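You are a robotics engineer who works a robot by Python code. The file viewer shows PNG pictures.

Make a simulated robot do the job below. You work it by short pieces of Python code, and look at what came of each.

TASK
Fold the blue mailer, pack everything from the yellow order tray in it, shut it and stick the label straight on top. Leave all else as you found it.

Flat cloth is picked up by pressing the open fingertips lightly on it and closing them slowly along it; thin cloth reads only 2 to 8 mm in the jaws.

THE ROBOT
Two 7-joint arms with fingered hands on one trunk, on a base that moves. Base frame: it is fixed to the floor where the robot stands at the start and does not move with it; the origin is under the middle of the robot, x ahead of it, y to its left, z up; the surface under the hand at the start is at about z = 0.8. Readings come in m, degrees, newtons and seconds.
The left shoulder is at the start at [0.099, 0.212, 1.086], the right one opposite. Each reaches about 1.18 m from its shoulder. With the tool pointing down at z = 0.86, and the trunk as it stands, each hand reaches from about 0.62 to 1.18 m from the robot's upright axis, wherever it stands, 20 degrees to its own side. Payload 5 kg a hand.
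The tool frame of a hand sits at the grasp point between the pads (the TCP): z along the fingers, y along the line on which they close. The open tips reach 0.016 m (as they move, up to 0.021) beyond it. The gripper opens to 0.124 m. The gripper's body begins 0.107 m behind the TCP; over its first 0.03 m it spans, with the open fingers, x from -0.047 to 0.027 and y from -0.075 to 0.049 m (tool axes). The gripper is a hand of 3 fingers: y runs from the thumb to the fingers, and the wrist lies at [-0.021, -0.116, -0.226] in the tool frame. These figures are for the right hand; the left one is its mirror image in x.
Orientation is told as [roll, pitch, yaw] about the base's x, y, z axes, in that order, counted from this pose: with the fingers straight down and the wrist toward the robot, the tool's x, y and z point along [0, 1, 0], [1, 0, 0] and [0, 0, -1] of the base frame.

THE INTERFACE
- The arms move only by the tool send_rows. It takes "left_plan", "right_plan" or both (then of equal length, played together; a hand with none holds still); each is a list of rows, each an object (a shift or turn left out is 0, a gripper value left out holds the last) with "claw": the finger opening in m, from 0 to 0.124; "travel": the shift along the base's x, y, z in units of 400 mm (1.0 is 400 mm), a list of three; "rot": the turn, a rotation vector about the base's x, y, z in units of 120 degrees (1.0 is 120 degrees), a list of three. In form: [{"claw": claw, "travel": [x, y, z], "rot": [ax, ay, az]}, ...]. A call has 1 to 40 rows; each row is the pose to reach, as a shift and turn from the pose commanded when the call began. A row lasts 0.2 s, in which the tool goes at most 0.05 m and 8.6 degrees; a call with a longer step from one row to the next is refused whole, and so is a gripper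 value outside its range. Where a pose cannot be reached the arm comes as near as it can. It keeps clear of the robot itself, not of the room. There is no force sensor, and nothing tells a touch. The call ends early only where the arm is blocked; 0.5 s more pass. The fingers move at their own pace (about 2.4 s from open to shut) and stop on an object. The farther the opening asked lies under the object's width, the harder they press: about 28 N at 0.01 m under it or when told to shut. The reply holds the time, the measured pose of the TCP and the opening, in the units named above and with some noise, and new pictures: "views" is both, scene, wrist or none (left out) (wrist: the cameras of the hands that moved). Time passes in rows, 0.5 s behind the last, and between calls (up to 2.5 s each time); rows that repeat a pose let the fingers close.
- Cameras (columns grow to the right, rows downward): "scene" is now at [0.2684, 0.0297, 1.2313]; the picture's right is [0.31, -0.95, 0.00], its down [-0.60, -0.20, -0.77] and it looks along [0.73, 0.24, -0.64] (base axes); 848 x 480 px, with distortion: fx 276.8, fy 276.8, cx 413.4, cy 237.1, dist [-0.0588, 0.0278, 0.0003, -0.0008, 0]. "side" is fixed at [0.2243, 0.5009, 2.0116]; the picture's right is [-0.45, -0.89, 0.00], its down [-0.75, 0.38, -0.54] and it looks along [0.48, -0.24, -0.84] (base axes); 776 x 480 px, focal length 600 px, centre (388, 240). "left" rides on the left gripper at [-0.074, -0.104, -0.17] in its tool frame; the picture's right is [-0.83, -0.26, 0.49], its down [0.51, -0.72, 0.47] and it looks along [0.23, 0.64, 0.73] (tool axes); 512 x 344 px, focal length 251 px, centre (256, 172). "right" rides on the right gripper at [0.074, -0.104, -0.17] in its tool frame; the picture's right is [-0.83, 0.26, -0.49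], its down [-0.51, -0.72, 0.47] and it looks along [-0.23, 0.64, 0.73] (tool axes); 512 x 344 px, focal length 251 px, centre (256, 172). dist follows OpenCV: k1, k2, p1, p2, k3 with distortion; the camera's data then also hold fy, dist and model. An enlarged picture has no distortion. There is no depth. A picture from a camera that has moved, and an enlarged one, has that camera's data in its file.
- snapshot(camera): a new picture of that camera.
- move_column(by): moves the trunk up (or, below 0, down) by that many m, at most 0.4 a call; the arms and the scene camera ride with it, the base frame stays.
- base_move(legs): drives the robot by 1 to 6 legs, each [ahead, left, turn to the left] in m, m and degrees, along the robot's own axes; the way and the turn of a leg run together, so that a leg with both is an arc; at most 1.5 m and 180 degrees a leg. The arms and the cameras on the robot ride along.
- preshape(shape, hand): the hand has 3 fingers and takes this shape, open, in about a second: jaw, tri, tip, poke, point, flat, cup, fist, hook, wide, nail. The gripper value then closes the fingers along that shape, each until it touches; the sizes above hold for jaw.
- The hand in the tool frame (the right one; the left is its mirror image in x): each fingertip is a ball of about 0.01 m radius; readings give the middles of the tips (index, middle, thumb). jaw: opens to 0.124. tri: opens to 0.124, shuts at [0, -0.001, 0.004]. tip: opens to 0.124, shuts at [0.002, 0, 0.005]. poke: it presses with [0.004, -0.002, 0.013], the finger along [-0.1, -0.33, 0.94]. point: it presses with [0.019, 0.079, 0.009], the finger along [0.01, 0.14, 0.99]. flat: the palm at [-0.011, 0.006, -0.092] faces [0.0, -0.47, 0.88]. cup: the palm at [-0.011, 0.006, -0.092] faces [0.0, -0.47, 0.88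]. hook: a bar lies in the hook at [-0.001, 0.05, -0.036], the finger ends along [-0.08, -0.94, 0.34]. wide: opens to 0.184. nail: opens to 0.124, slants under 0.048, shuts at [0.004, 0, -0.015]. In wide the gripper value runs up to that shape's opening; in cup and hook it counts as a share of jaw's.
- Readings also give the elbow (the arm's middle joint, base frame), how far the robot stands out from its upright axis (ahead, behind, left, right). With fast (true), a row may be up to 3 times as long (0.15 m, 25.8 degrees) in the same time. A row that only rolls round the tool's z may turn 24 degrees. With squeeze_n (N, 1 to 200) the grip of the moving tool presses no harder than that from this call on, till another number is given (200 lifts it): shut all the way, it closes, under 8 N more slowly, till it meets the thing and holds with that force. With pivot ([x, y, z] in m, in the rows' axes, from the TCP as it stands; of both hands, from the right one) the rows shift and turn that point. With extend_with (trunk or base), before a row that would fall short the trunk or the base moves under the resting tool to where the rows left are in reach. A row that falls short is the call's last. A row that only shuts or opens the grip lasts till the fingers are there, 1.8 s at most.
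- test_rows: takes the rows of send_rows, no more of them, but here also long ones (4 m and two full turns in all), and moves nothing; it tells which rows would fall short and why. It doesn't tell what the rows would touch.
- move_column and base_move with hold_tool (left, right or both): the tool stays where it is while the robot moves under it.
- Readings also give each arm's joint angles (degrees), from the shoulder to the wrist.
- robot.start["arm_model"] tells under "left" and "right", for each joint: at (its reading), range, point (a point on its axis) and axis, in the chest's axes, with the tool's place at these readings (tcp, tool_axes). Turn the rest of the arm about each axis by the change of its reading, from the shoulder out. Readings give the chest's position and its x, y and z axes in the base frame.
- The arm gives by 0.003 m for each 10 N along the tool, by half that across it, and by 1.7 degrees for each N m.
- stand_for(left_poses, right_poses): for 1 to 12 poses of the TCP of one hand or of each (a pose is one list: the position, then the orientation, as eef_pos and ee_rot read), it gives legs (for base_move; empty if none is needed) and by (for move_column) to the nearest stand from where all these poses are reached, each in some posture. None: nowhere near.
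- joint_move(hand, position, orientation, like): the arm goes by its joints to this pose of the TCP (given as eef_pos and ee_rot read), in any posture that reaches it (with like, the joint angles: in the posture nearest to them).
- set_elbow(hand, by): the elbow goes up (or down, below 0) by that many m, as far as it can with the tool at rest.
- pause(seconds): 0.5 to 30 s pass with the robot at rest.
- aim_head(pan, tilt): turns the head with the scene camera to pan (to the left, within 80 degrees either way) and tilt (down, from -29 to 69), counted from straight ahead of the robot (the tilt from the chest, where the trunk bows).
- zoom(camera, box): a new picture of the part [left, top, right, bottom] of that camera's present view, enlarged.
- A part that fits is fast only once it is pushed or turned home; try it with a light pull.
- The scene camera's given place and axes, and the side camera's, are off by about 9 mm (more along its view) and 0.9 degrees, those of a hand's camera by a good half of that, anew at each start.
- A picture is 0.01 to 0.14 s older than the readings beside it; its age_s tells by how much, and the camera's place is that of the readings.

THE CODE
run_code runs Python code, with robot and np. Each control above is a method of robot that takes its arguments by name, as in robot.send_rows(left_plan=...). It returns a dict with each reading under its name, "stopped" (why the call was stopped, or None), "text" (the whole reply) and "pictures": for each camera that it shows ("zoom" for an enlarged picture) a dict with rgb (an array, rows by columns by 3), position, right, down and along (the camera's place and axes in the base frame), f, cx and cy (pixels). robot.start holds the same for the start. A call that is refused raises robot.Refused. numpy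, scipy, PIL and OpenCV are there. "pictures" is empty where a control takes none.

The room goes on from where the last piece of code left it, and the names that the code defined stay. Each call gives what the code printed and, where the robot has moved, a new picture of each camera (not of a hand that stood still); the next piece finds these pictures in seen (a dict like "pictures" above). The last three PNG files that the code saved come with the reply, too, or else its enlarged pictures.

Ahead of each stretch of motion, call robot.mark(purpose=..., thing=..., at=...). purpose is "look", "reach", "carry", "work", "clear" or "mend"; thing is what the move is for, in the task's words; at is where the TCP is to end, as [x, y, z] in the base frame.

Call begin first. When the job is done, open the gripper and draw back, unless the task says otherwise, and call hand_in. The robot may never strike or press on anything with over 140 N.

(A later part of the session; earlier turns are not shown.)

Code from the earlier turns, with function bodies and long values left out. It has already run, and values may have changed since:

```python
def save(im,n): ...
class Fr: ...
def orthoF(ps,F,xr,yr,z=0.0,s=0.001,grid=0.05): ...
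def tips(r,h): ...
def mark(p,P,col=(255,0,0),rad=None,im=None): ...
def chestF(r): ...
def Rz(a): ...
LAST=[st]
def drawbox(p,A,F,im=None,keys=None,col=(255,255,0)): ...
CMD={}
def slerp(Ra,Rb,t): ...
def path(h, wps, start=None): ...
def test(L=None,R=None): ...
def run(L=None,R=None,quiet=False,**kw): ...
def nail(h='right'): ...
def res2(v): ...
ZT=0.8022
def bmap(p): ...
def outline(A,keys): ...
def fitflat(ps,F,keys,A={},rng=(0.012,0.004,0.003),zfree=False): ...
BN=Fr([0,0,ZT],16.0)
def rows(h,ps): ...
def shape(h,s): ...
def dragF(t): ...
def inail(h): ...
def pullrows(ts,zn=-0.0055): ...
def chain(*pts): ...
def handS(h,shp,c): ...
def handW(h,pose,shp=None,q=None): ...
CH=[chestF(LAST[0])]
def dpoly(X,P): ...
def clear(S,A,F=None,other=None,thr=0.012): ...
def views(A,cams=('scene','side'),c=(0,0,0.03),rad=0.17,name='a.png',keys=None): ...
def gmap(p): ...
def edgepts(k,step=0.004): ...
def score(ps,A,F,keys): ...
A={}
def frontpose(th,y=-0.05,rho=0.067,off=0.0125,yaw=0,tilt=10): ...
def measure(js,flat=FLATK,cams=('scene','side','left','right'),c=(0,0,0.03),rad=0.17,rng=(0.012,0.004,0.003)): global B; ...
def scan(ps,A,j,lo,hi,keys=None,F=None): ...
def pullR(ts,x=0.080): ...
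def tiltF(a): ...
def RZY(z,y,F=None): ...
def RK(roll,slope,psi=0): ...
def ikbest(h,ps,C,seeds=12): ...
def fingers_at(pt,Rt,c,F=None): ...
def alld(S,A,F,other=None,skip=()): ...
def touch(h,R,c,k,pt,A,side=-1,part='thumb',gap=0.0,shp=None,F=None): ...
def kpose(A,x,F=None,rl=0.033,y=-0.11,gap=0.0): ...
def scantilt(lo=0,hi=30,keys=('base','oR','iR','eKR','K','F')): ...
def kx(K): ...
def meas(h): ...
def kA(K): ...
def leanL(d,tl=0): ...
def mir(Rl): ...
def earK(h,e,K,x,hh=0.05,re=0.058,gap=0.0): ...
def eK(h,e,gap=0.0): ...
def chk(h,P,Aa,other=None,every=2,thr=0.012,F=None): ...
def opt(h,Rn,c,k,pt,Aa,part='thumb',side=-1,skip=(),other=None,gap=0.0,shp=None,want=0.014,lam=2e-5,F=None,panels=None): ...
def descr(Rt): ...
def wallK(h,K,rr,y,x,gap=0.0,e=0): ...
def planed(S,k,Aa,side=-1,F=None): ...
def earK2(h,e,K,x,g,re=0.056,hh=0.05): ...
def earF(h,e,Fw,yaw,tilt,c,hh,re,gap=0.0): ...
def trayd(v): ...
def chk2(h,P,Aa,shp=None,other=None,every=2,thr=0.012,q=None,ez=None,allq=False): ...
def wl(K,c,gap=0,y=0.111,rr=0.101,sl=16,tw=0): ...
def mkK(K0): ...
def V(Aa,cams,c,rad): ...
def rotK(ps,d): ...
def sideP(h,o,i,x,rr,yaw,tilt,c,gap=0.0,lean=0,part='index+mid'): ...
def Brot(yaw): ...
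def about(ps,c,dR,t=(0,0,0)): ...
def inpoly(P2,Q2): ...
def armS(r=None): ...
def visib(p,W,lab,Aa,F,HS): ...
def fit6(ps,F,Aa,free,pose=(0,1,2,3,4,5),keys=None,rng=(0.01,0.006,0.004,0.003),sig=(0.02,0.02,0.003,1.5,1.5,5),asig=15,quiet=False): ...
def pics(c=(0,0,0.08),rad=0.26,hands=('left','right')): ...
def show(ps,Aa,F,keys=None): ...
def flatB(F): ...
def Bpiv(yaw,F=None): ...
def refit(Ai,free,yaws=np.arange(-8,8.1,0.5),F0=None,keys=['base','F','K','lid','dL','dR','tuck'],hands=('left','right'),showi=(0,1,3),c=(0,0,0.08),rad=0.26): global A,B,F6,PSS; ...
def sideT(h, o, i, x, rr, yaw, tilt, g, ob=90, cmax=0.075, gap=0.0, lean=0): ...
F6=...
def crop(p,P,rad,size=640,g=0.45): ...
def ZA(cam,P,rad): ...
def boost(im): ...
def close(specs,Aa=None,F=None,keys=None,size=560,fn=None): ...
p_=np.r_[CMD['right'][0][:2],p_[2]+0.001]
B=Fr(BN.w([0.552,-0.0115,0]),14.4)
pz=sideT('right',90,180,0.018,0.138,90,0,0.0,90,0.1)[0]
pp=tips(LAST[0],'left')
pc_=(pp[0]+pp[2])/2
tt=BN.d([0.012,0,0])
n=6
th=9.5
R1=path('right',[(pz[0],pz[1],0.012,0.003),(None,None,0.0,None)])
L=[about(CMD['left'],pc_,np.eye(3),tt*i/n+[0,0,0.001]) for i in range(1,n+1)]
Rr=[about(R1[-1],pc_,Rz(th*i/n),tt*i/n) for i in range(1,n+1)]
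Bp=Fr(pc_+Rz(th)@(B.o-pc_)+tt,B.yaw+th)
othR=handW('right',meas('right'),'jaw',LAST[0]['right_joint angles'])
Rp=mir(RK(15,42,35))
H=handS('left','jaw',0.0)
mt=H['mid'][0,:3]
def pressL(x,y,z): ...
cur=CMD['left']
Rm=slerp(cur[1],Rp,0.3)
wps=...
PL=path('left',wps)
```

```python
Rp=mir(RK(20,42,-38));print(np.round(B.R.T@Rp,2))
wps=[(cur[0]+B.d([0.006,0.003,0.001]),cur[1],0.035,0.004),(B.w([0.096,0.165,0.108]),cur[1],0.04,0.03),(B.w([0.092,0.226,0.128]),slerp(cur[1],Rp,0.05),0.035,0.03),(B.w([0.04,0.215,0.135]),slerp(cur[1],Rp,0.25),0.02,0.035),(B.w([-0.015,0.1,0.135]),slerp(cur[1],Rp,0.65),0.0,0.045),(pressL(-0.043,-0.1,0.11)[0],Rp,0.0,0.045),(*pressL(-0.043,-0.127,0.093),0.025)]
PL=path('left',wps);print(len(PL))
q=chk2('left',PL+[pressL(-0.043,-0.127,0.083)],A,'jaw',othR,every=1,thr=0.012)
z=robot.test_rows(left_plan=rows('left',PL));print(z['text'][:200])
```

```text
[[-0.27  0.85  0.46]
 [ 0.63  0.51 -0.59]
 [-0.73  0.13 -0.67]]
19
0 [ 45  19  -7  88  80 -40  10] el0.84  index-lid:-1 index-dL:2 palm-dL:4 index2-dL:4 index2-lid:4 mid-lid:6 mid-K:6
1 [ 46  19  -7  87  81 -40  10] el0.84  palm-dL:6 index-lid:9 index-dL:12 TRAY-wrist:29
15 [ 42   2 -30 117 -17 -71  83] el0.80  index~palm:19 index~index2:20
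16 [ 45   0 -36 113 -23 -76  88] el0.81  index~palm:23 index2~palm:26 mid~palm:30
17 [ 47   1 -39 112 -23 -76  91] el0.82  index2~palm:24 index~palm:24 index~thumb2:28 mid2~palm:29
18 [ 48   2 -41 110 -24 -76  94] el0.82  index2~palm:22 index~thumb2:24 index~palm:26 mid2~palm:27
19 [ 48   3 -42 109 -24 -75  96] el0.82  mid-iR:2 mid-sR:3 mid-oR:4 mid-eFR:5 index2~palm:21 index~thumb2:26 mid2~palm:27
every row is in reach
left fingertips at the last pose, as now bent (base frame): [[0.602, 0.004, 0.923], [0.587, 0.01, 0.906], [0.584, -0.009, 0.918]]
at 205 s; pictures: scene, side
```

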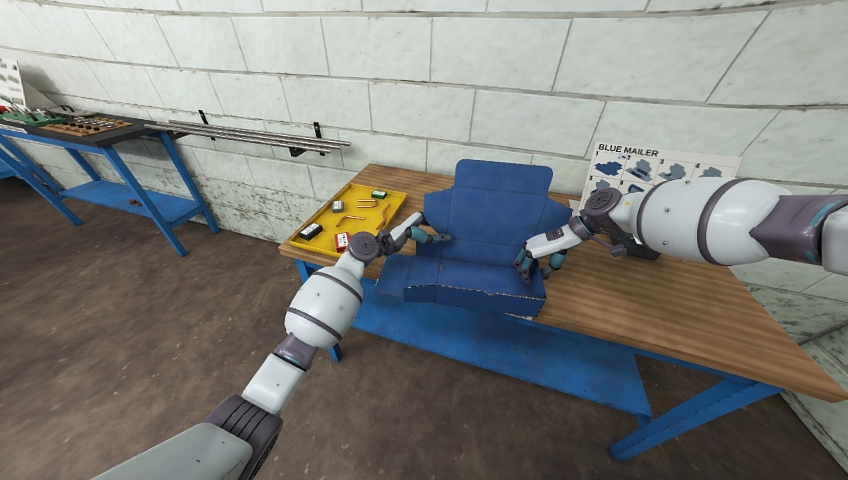

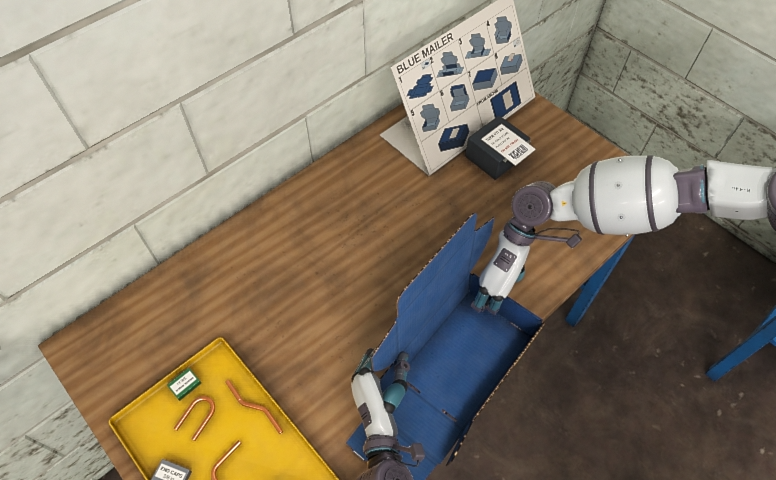

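```python
wps[0]=(cur[0]+B.d([0.006,0.003,0.001]),cur[1],0.035,0.01)
PL=path('left',[(None,None,0.035,None)]+wps)
robot.mark(purpose='clear',thing='back wall of the mailer',at=list(map(float,wps[2][0])))
r=run(L=PL[:7],quiet=True)
robot.mark(purpose='reach',thing='top of the right inner wall',at=list(map(float,PL[-1][0])))
r=run(L=PL[7:])
refit(A,['K','lid','F','oR','iR','eFL'],showi=(0,1,3),yaws=np.arange(-3,3.1,0.5))
close([('scene',[-0.05,-0.128,0.085],0.04),('side',[-0.045,-0.127,0.05],0.07),('left',[-0.045,-0.127,0.08],0.04),('right',[-0.05,-0.128,0.085],0.04)],None,F=F6,fn=boost)
```

```text
t 211.2
  left box [ -48.9 -140.6  115.8] err [ 0.4 -1.1 -0.6] 0.2deg w 0.0 q [ 55.   9. -50. 110. -19. -80. 105.] el [0.06 0.25 0.85]
     tips [[-40.4, -145.2, 119.3], [-50.0, -132.4, 102.3], [-53.6, -144.6, 113.2]] tool [[-7.7, 5.3, 4.3], [15.3, 1.6, 3.7], [0.7, -6.4, 1.9]]
  right box [  21.2 -131.    34.1] err [-1.3  0.7  0. ] 0.4deg w 0.0103 q [ 119.   29. -123.   66.  -31.   54.   92.] el [ 0.42 -0.34  1.25]
     tips [[13.4, -118.1, 30.5], [36.8, -117.7, 30.9], [20.9, -141.3, 31.7]] tool [[7.9, 12.8, 3.7], [-15.5, 13.5, 3.1], [0.1, -10.3, 2.4]]
n [769, 934, 278, 272] bench [ 0.5864 -0.021  -0.0005] yaw 24.7 pitch -1.7 roll -0.0 K=83.6(0.2) lid=-0.9(0.3) F=87.8(0.3) oR=89.0(0.5) iR=182.8(0.9) eFL=-7.6(0.5)
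v40.png
left tips [[-38.0, -147.0, 121.0], [-48.0, -134.0, 104.0], [-51.0, -147.0, 115.0]] w 0.0 err [ 0.4 -1.1 -0.6]
right tips [[13.0, -120.0, 31.0], [37.0, -120.0, 30.0], [21.0, -144.0, 32.0]] w 0.0103 err [-1.3  0.8  0. ]
v41.png
at 211 s; pictures: scene, left, side
```

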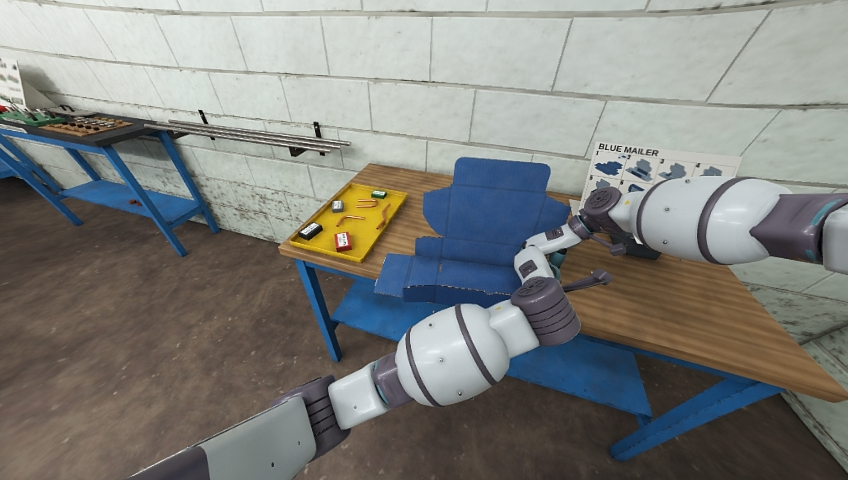

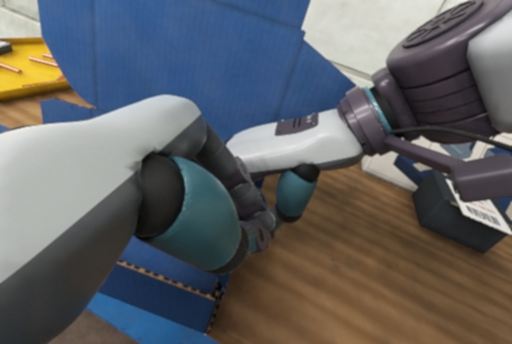

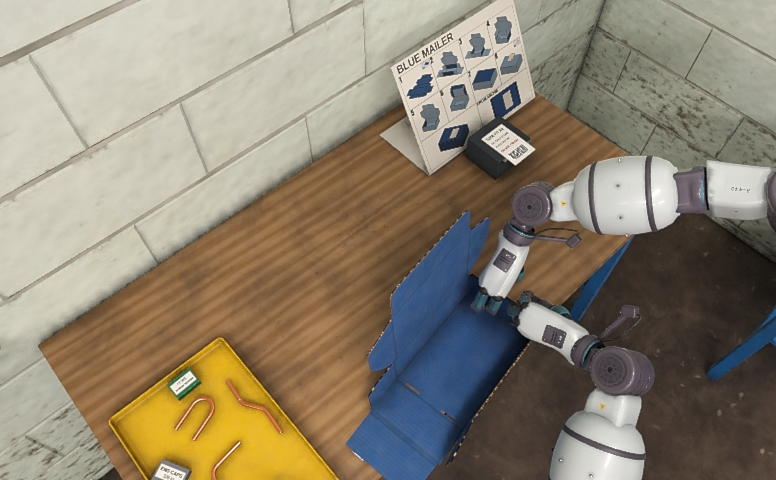

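View /workdir/runs/start0/v41.png

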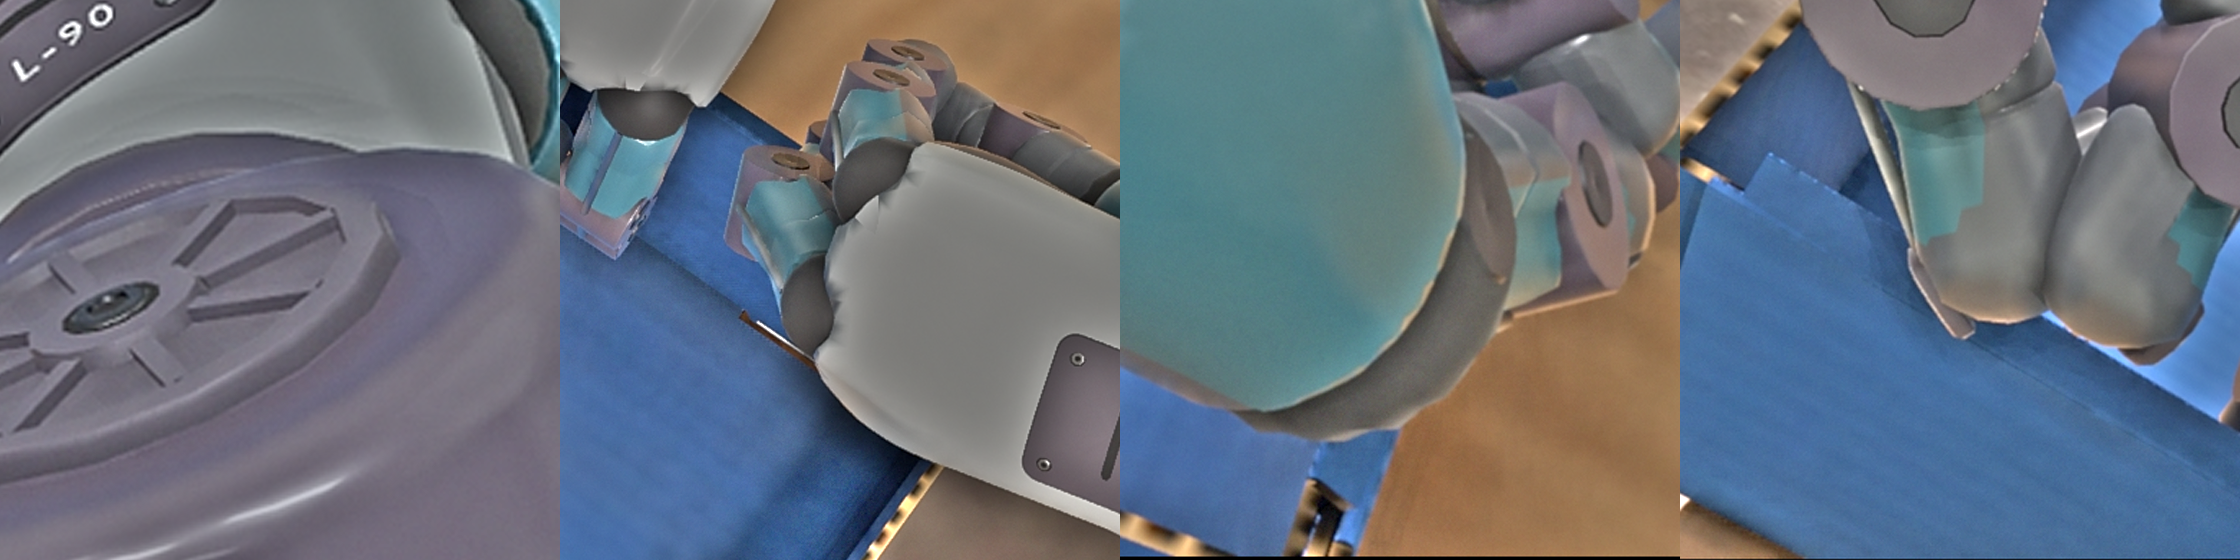

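```python
mtip=tips(LAST[0],'left')[1];off=mtip-np.array(LAST[0]['left_eef_pos'])
def pl(x,y,z): return [B.w([x,y,z])-off,Rp,0.0]
r=run(R=[CMD['right'][:2]+[0.0]],quiet=True,squeeze_n=5)
robot.mark(purpose='work',thing='top of the right inner wall',at=list(map(float,pl(-0.04,-0.126,0.088)[0])))
r=run(L=path('left',[(*pl(-0.04,-0.126,0.097),0.012),(*pl(-0.04,-0.126,0.079),0.005)]))
close([('left',[-0.08,-0.127,0.08],0.03),('side',[-0.045,-0.127,0.0],0.04),('side',[0.045,-0.127,0.0],0.04),('right',[-0.06,-0.128,0.085],0.04)],None,F=F6,fn=boost)
```

```text
t 214.1
  left box [ -37.8 -134.   106.9] err [ 1.1  0.2 14.4] 1.0deg w 0.0 q [ 55.  10. -49. 108. -19. -77. 106.] el [0.06 0.26 0.85]
     tips [[-29.4, -138.6, 110.5], [-39.4, -125.2, 95.4], [-42.6, -138.0, 104.3]] tool [[-7.7, 5.3, 4.3], [14.4, 1.6, 1.6], [0.7, -6.4, 1.9]]
  right box [  19.7 -134.3   34.2] err [-1.8 -0.3  0.1] 0.4deg w 0.0097 q [ 119.   29. -123.   66.  -31.   54.   92.] el [ 0.42 -0.34  1.26]
     tips [[11.0, -119.5, 29.3], [36.6, -119.2, 29.9], [19.3, -146.1, 31.1]] tool [[8.9, 14.7, 4.9], [-16.7, 15.4, 4.2], [0.2, -11.8, 3.1]]
v42.png
at 214 s; pictures: scene, left, side
```

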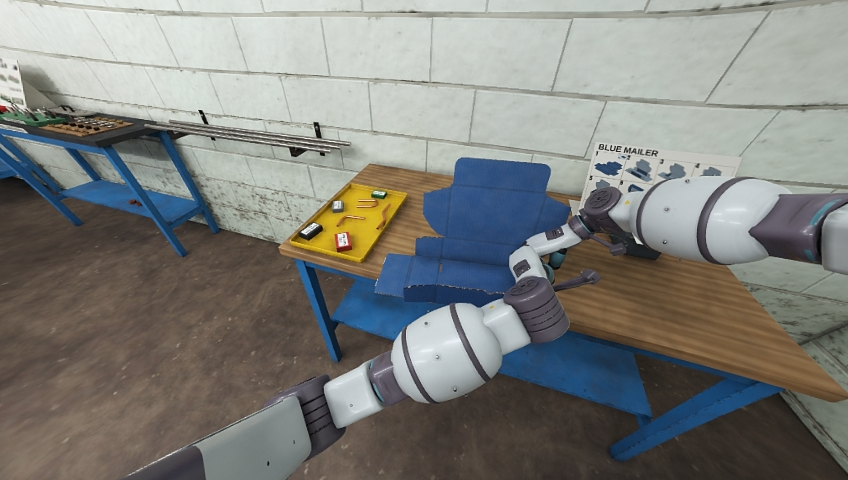

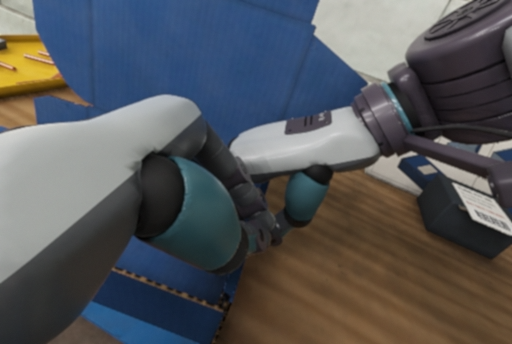

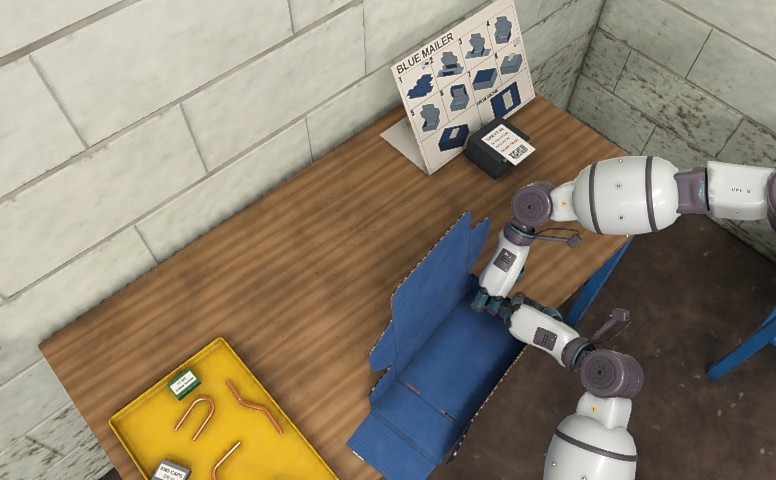

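View /workdir/runs/start0/v42.png

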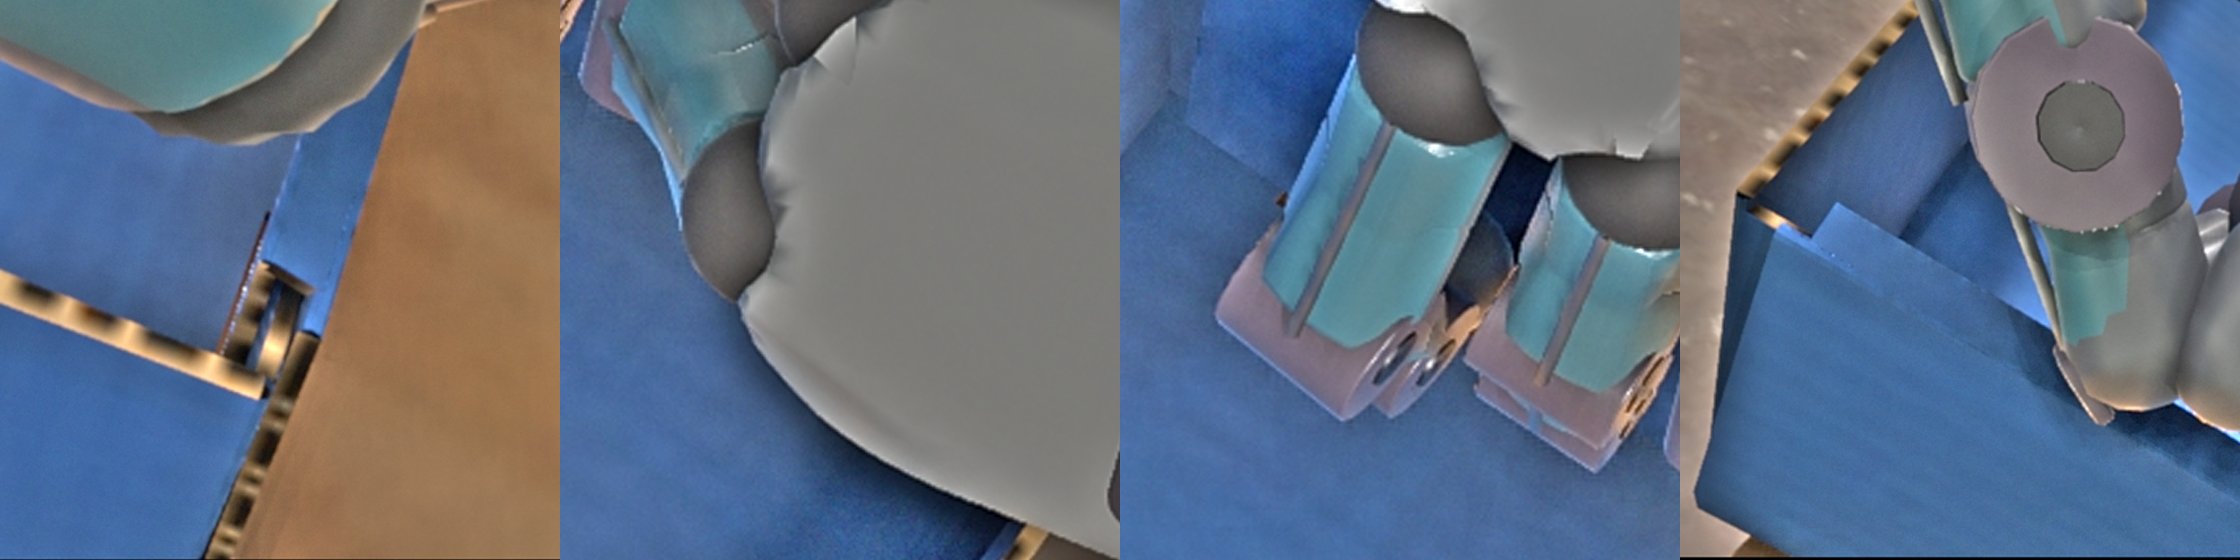

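```python
refit(A,['K','lid','F','oR','iR','eFL'],showi=(0,1,3),yaws=[0])
close([('side',[0.088,-0.128,0.06],0.04),('side',[0.088,-0.128,0.06],0.04),('left',[-0.07,-0.127,0.04],0.03),('right',[0.08,-0.135,0.04],0.06)],None,F=F6,fn=boost)
```

```text
n [753, 887, 272, 265] bench [ 0.5871 -0.0213 -0.0016] yaw 24.8 pitch -1.8 roll 0.1 K=83.6(0.3) lid=-0.8(0.3) F=88.6(0.3) oR=90.7(0.4) iR=181.6(1.3) eFL=-7.0(0.5)
v43.png
left tips [[-27.0, -138.0, 113.0], [-37.0, -124.0, 99.0], [-40.0, -137.0, 108.0]] w 0.0 err [ 1.1  0.2 14.4]
right tips [[11.0, -119.0, 31.0], [37.0, -119.0, 31.0], [19.0, -146.0, 33.0]] w 0.0097 err [-1.8 -0.3  0.1]
v44.png
at 214 s; pictures: none, as the robot has not moved
```

View /workdir/runs/start0/v44.png

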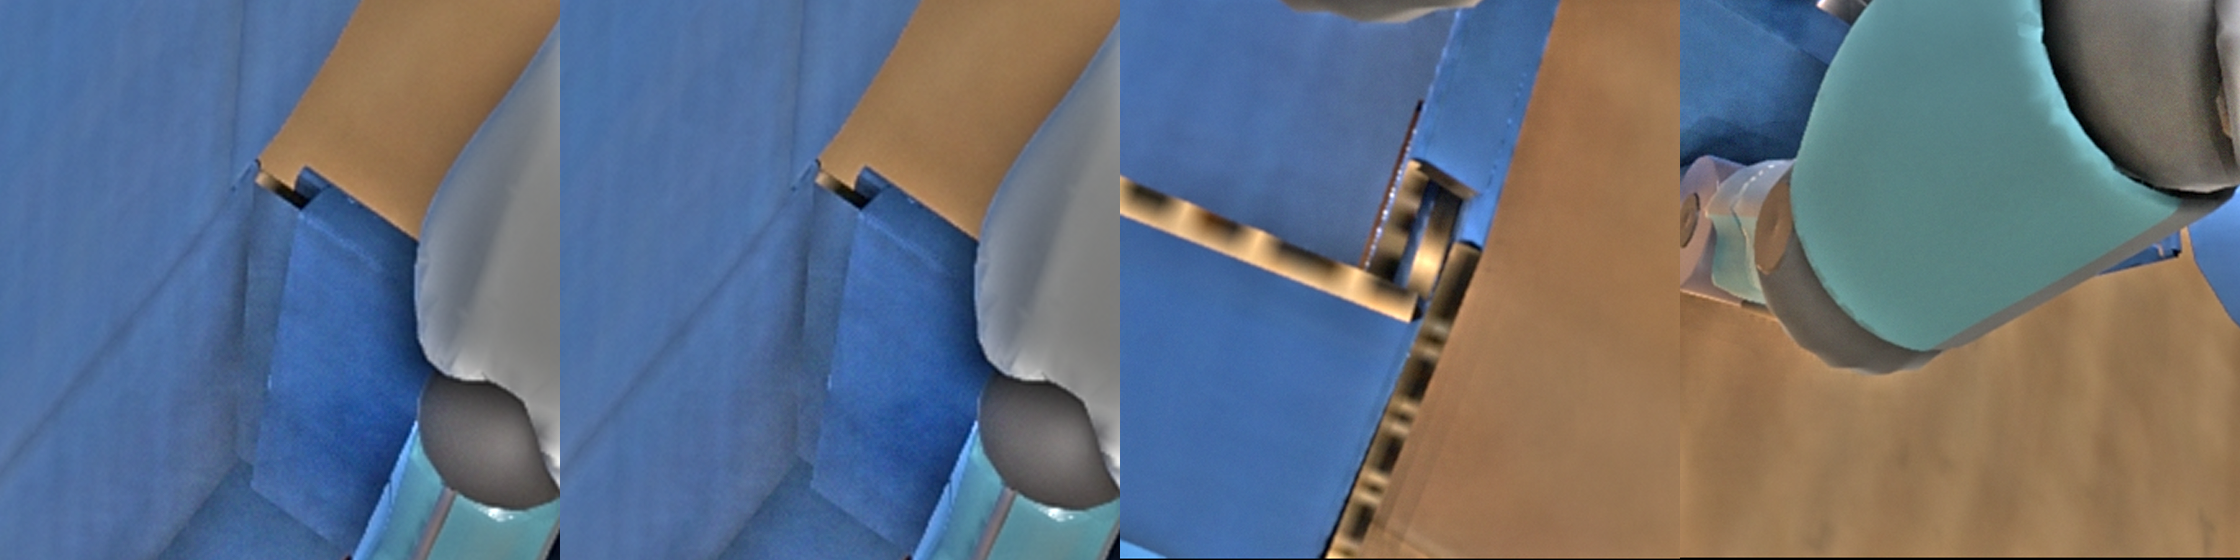

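View /workdir/runs/start0/v43.png

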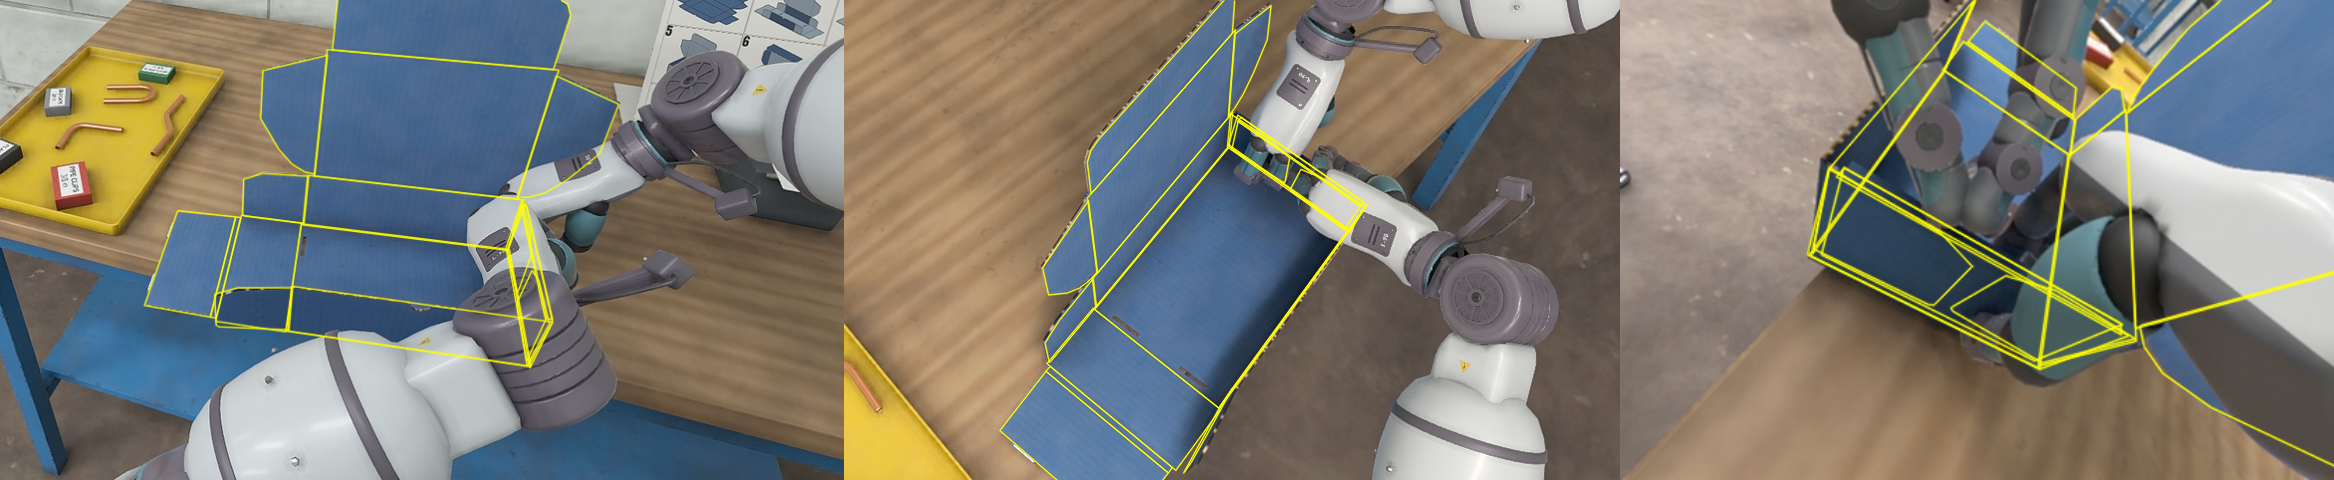

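```python
Bf=Fr(np.r_[F6.o[:2],ZT],F6.yaw)
ps=pics();Fz,Az=fit6(ps,Bf,{**A,'K':85,'F':87},['K','lid','F','oR','iR','eFL'],pose=(0,1,5),rng=(0.008,0.005,0.003))
p1=ZA('side',Fz.w([0,0.127,0]),0.03);p2=ZA('scene',Fz.w([0.04,0.127,0]),0.03)
o1=orthoF(p1,Fz,(-0.07,0.07),(0.105,0.15),z=0,s=0.0002,grid=0.01);o2=orthoF(p2,Fz,(-0.07,0.07),(0.105,0.15),z=0,s=0.0002,grid=0.01)
W=Fz.w([-0.055,-0.128,0.085]);qr=crop(ZA('right',W,0.045),W,0.045,700);im=drawbox(qr,Az,Fz,boost(qr['rgb']),keys=['oR','sR','iR','F']);im=mark(qr,tips(LAST[0],'left'),rad=0.01,im=im)
W=Fz.w([-0.08,-0.128,0.075]);ql=crop(ZA('left',W,0.025),W,0.025,700);im2=drawbox(ql,Az,Fz,boost(ql['rgb']),keys=['oR','sR','iR','F','eFR'])
save(np.hstack([o1[:700],o2[:700],im,im2]),'w2.png');print(np.round(Fz.l(tips(LAST[0],'left'))*1000,1))
```

```text
n [742, 912, 273, 266] bench [ 0.5872 -0.0217  0.    ] yaw 24.7 pitch 0.0 roll 0.0 K=85.2(0.2) lid=-0.5(0.3) F=86.2(0.2) oR=90.6(0.4) iR=179.4(1.2) eFL=-9.7(0.5)
[[ -30.3 -137.8  110.5]
 [ -40.3 -124.3   95.4]
 [ -43.5 -137.1  104.3]]
at 214 s; pictures: w2.png
```

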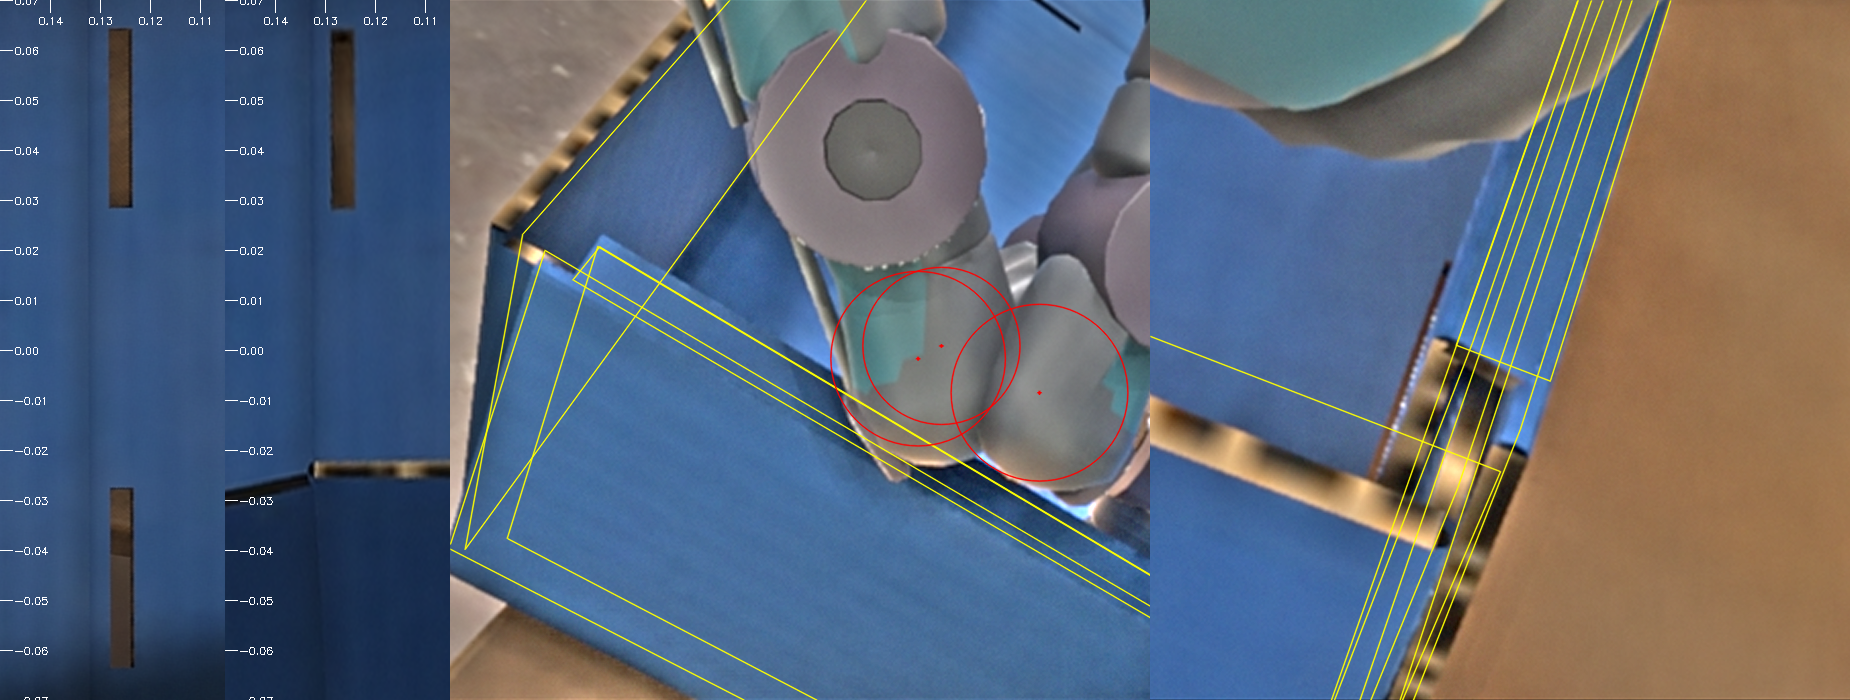

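View /workdir/runs/start0/w2.png

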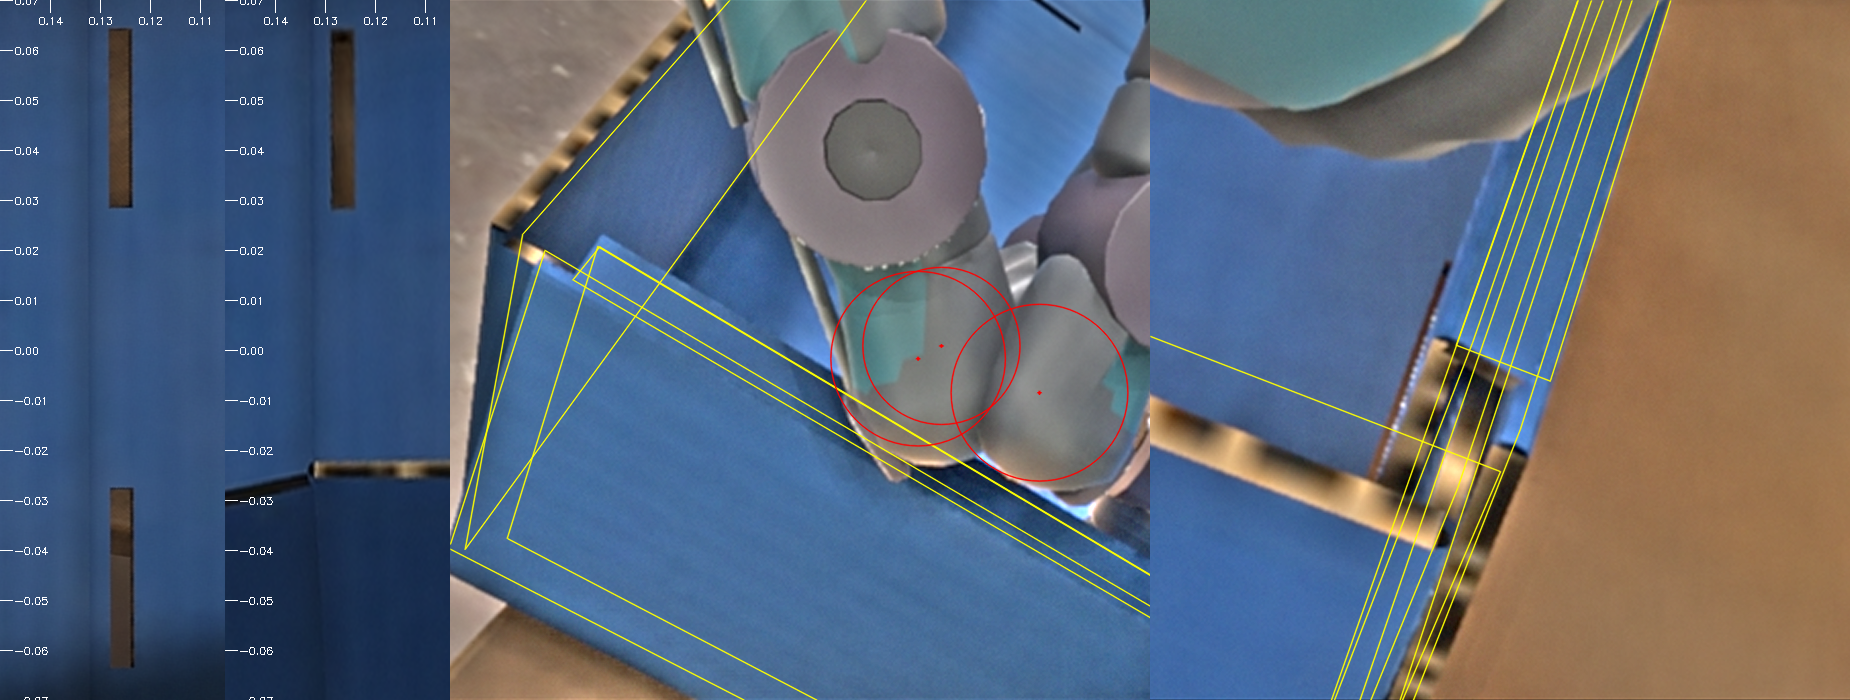

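```python
r=run(R=[[CMD['right'][0]+B.d([0,0.003,0]),CMD['right'][1],0.018]]*3)
ps=pics();Fz,Az=fit6(ps,Fz,Az,['K','lid','F','oR','iR'],pose=(0,1,5),rng=(0.008,0.005,0.003))
close([('left',[-0.07,-0.127,0.05],0.03),('side',[0.075,-0.12,0.04],0.05),('right',[-0.06,-0.128,0.085],0.04)],None,F=Fz,fn=boost)
```

```text
t 215.9
  left box [ -39.1 -133.   106.4] err [ 0.8  0.7 13.9] 0.9deg w 0.0 q [ 55.  10. -49. 108. -19. -77. 106.] el [0.06 0.26 0.85]
     tips [[-30.6, -137.6, 110.0], [-40.6, -124.2, 94.9], [-43.8, -137.0, 103.8]] tool [[-7.7, 5.3, 4.3], [14.4, 1.6, 1.6], [0.7, -6.4, 1.9]]
  right box [  17.9 -130.9   33. ] err [-2.7 -0.3 -1.1] 0.1deg w 0.0167 q [ 119.   29. -123.   66.  -31.   54.   92.] el [ 0.42 -0.34  1.25]
     tips [[9.1, -111.3, 28.4], [33.9, -111.8, 28.5], [17.3, -150.2, 28.6]] tool [[9.1, 19.4, 4.6], [-15.7, 19.4, 4.5], [0.2, -19.3, 4.4]]
n [731, 904, 273, 265] bench [ 0.5867 -0.0215  0.    ] yaw 24.8 pitch 0.0 roll 0.0 K=85.5(0.2) lid=-0.7(0.3) F=86.3(0.2) oR=90.6(0.4) iR=179.2(0.9)
v45.png
at 216 s; pictures: scene, right, side, v45.png
```

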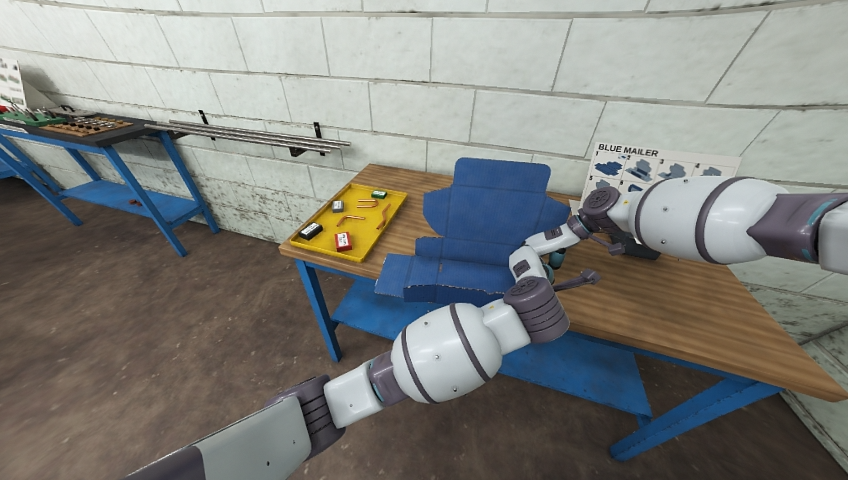

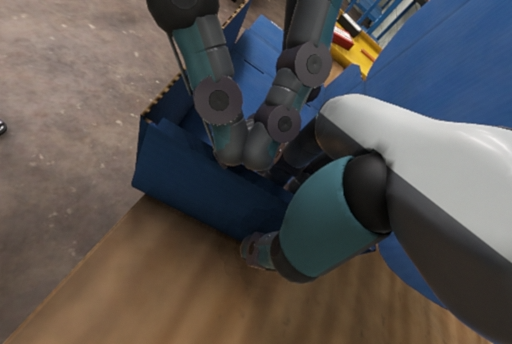

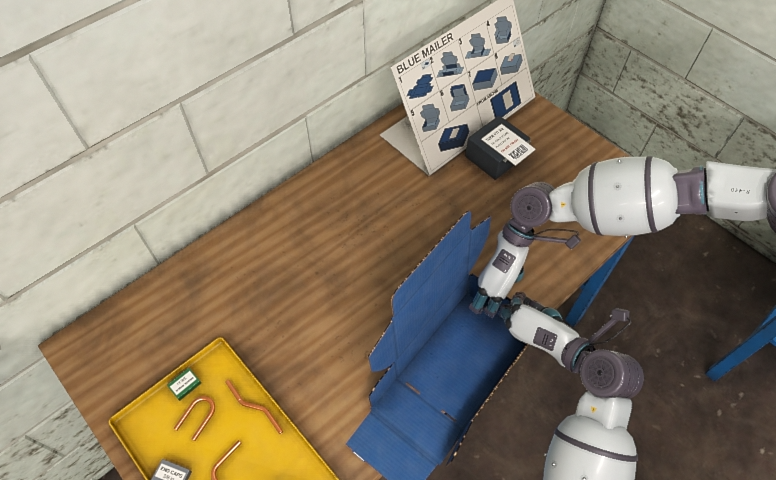

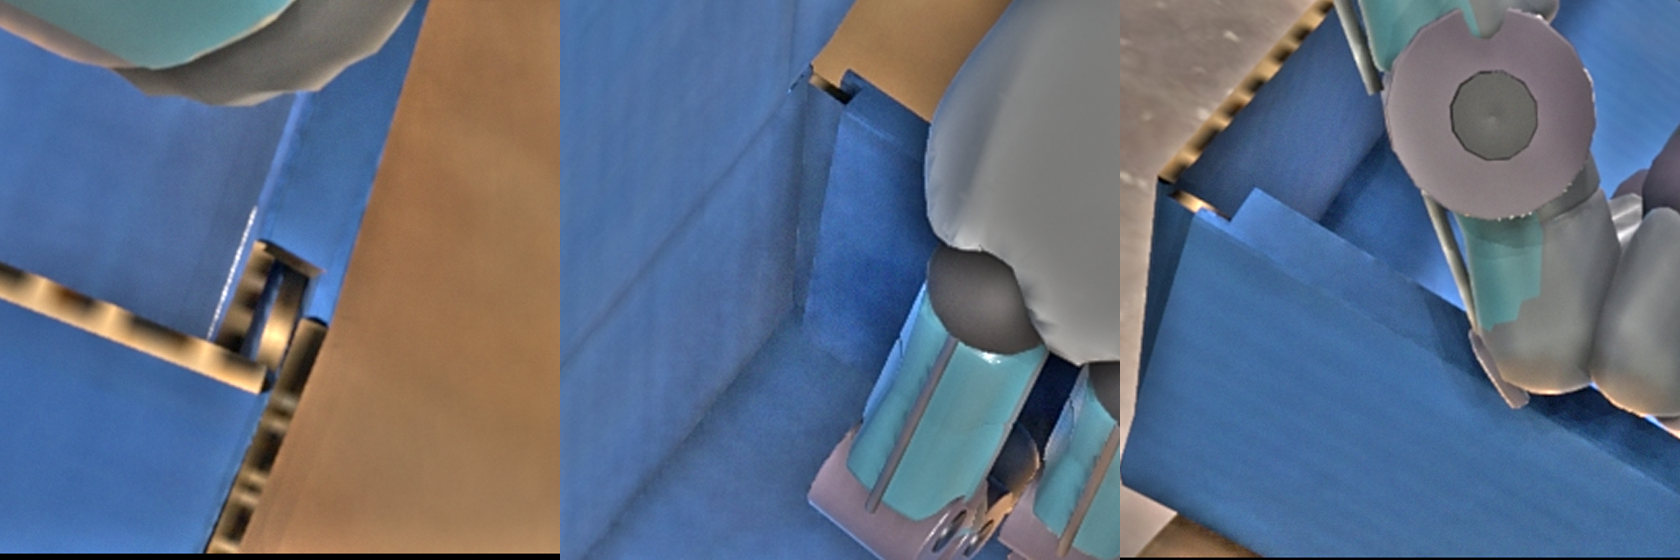

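View /workdir/runs/start0/v45.png

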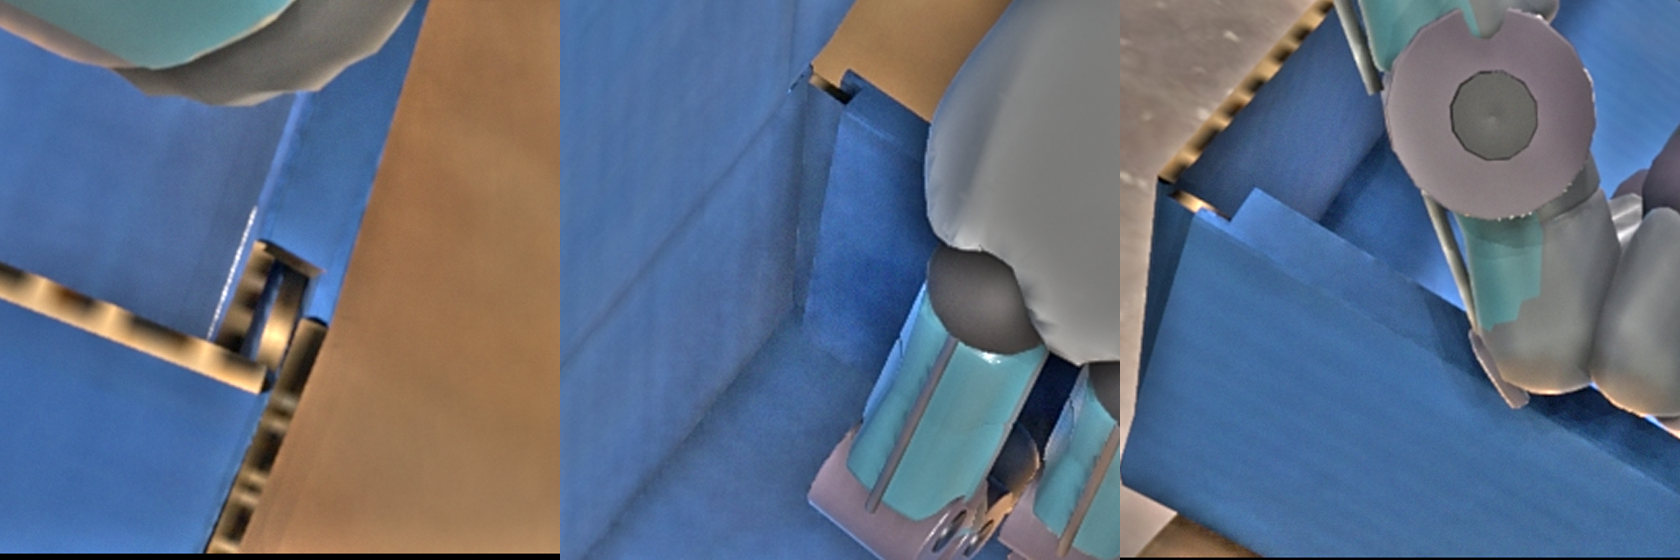

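```python
B=flatB(Fz);A.update(Az)
robot.mark(purpose='clear',thing='top of the right inner wall',at=list(map(float,CMD['left'][0]+[0,0,0.03])))
r=run(L=path('left',[(CMD['left'][0]+[0,0,0.018],None,None,0.006),(CMD['left'][0]+[0,0,0.03],None,None,0.012)]))
ps=pics();Fz,Az=fit6(ps,Fz,Az,['K','lid','F','oR','iR'],pose=(0,1,5),rng=(0.008,0.005,0.003))
close([('left',[-0.07,-0.127,0.05],0.03),('side',[0.075,-0.12,0.04],0.05),('side',[-0.045,-0.127,0.0],0.04),('right',[-0.06,-0.128,0.085],0.04)],None,F=Fz,fn=boost)
```

```text
t 217.1
  left box [ -40.2 -133.9  122.5] err [-0.7 -0.3  0. ] 0.3deg w 0.0 q [ 56.   9. -49. 110. -18. -80. 104.] el [0.07 0.26 0.85]
     tips [[-31.7, -138.5, 126.0], [-41.6, -125.6, 109.8], [-45.0, -137.8, 119.9]] tool [[-7.7, 5.3, 4.3], [14.9, 1.4, 3.0], [0.7, -6.4, 1.9]]
  right box [  21.5 -129.8   34.3] err [0.5 0.7 0.2] 0.2deg w 0.0182 q [ 119.   28. -123.   66.  -31.   54.   92.] el [ 0.42 -0.34  1.26]
     tips [[12.7, -110.3, 29.7], [38.6, -111.1, 29.6], [20.9, -149.1, 29.9]] tool [[9.1, 19.4, 4.6], [-16.8, 19.0, 4.6], [0.2, -19.3, 4.4]]
n [701, 897, 271, 271] bench [ 0.5875 -0.0256  0.    ] yaw 24.7 pitch 0.0 roll 0.0 K=84.6(0.2) lid=-0.4(0.3) F=86.0(0.2) oR=89.5(0.4) iR=181.5(0.8)
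v46.png
at 217 s; pictures: scene, left, side
```

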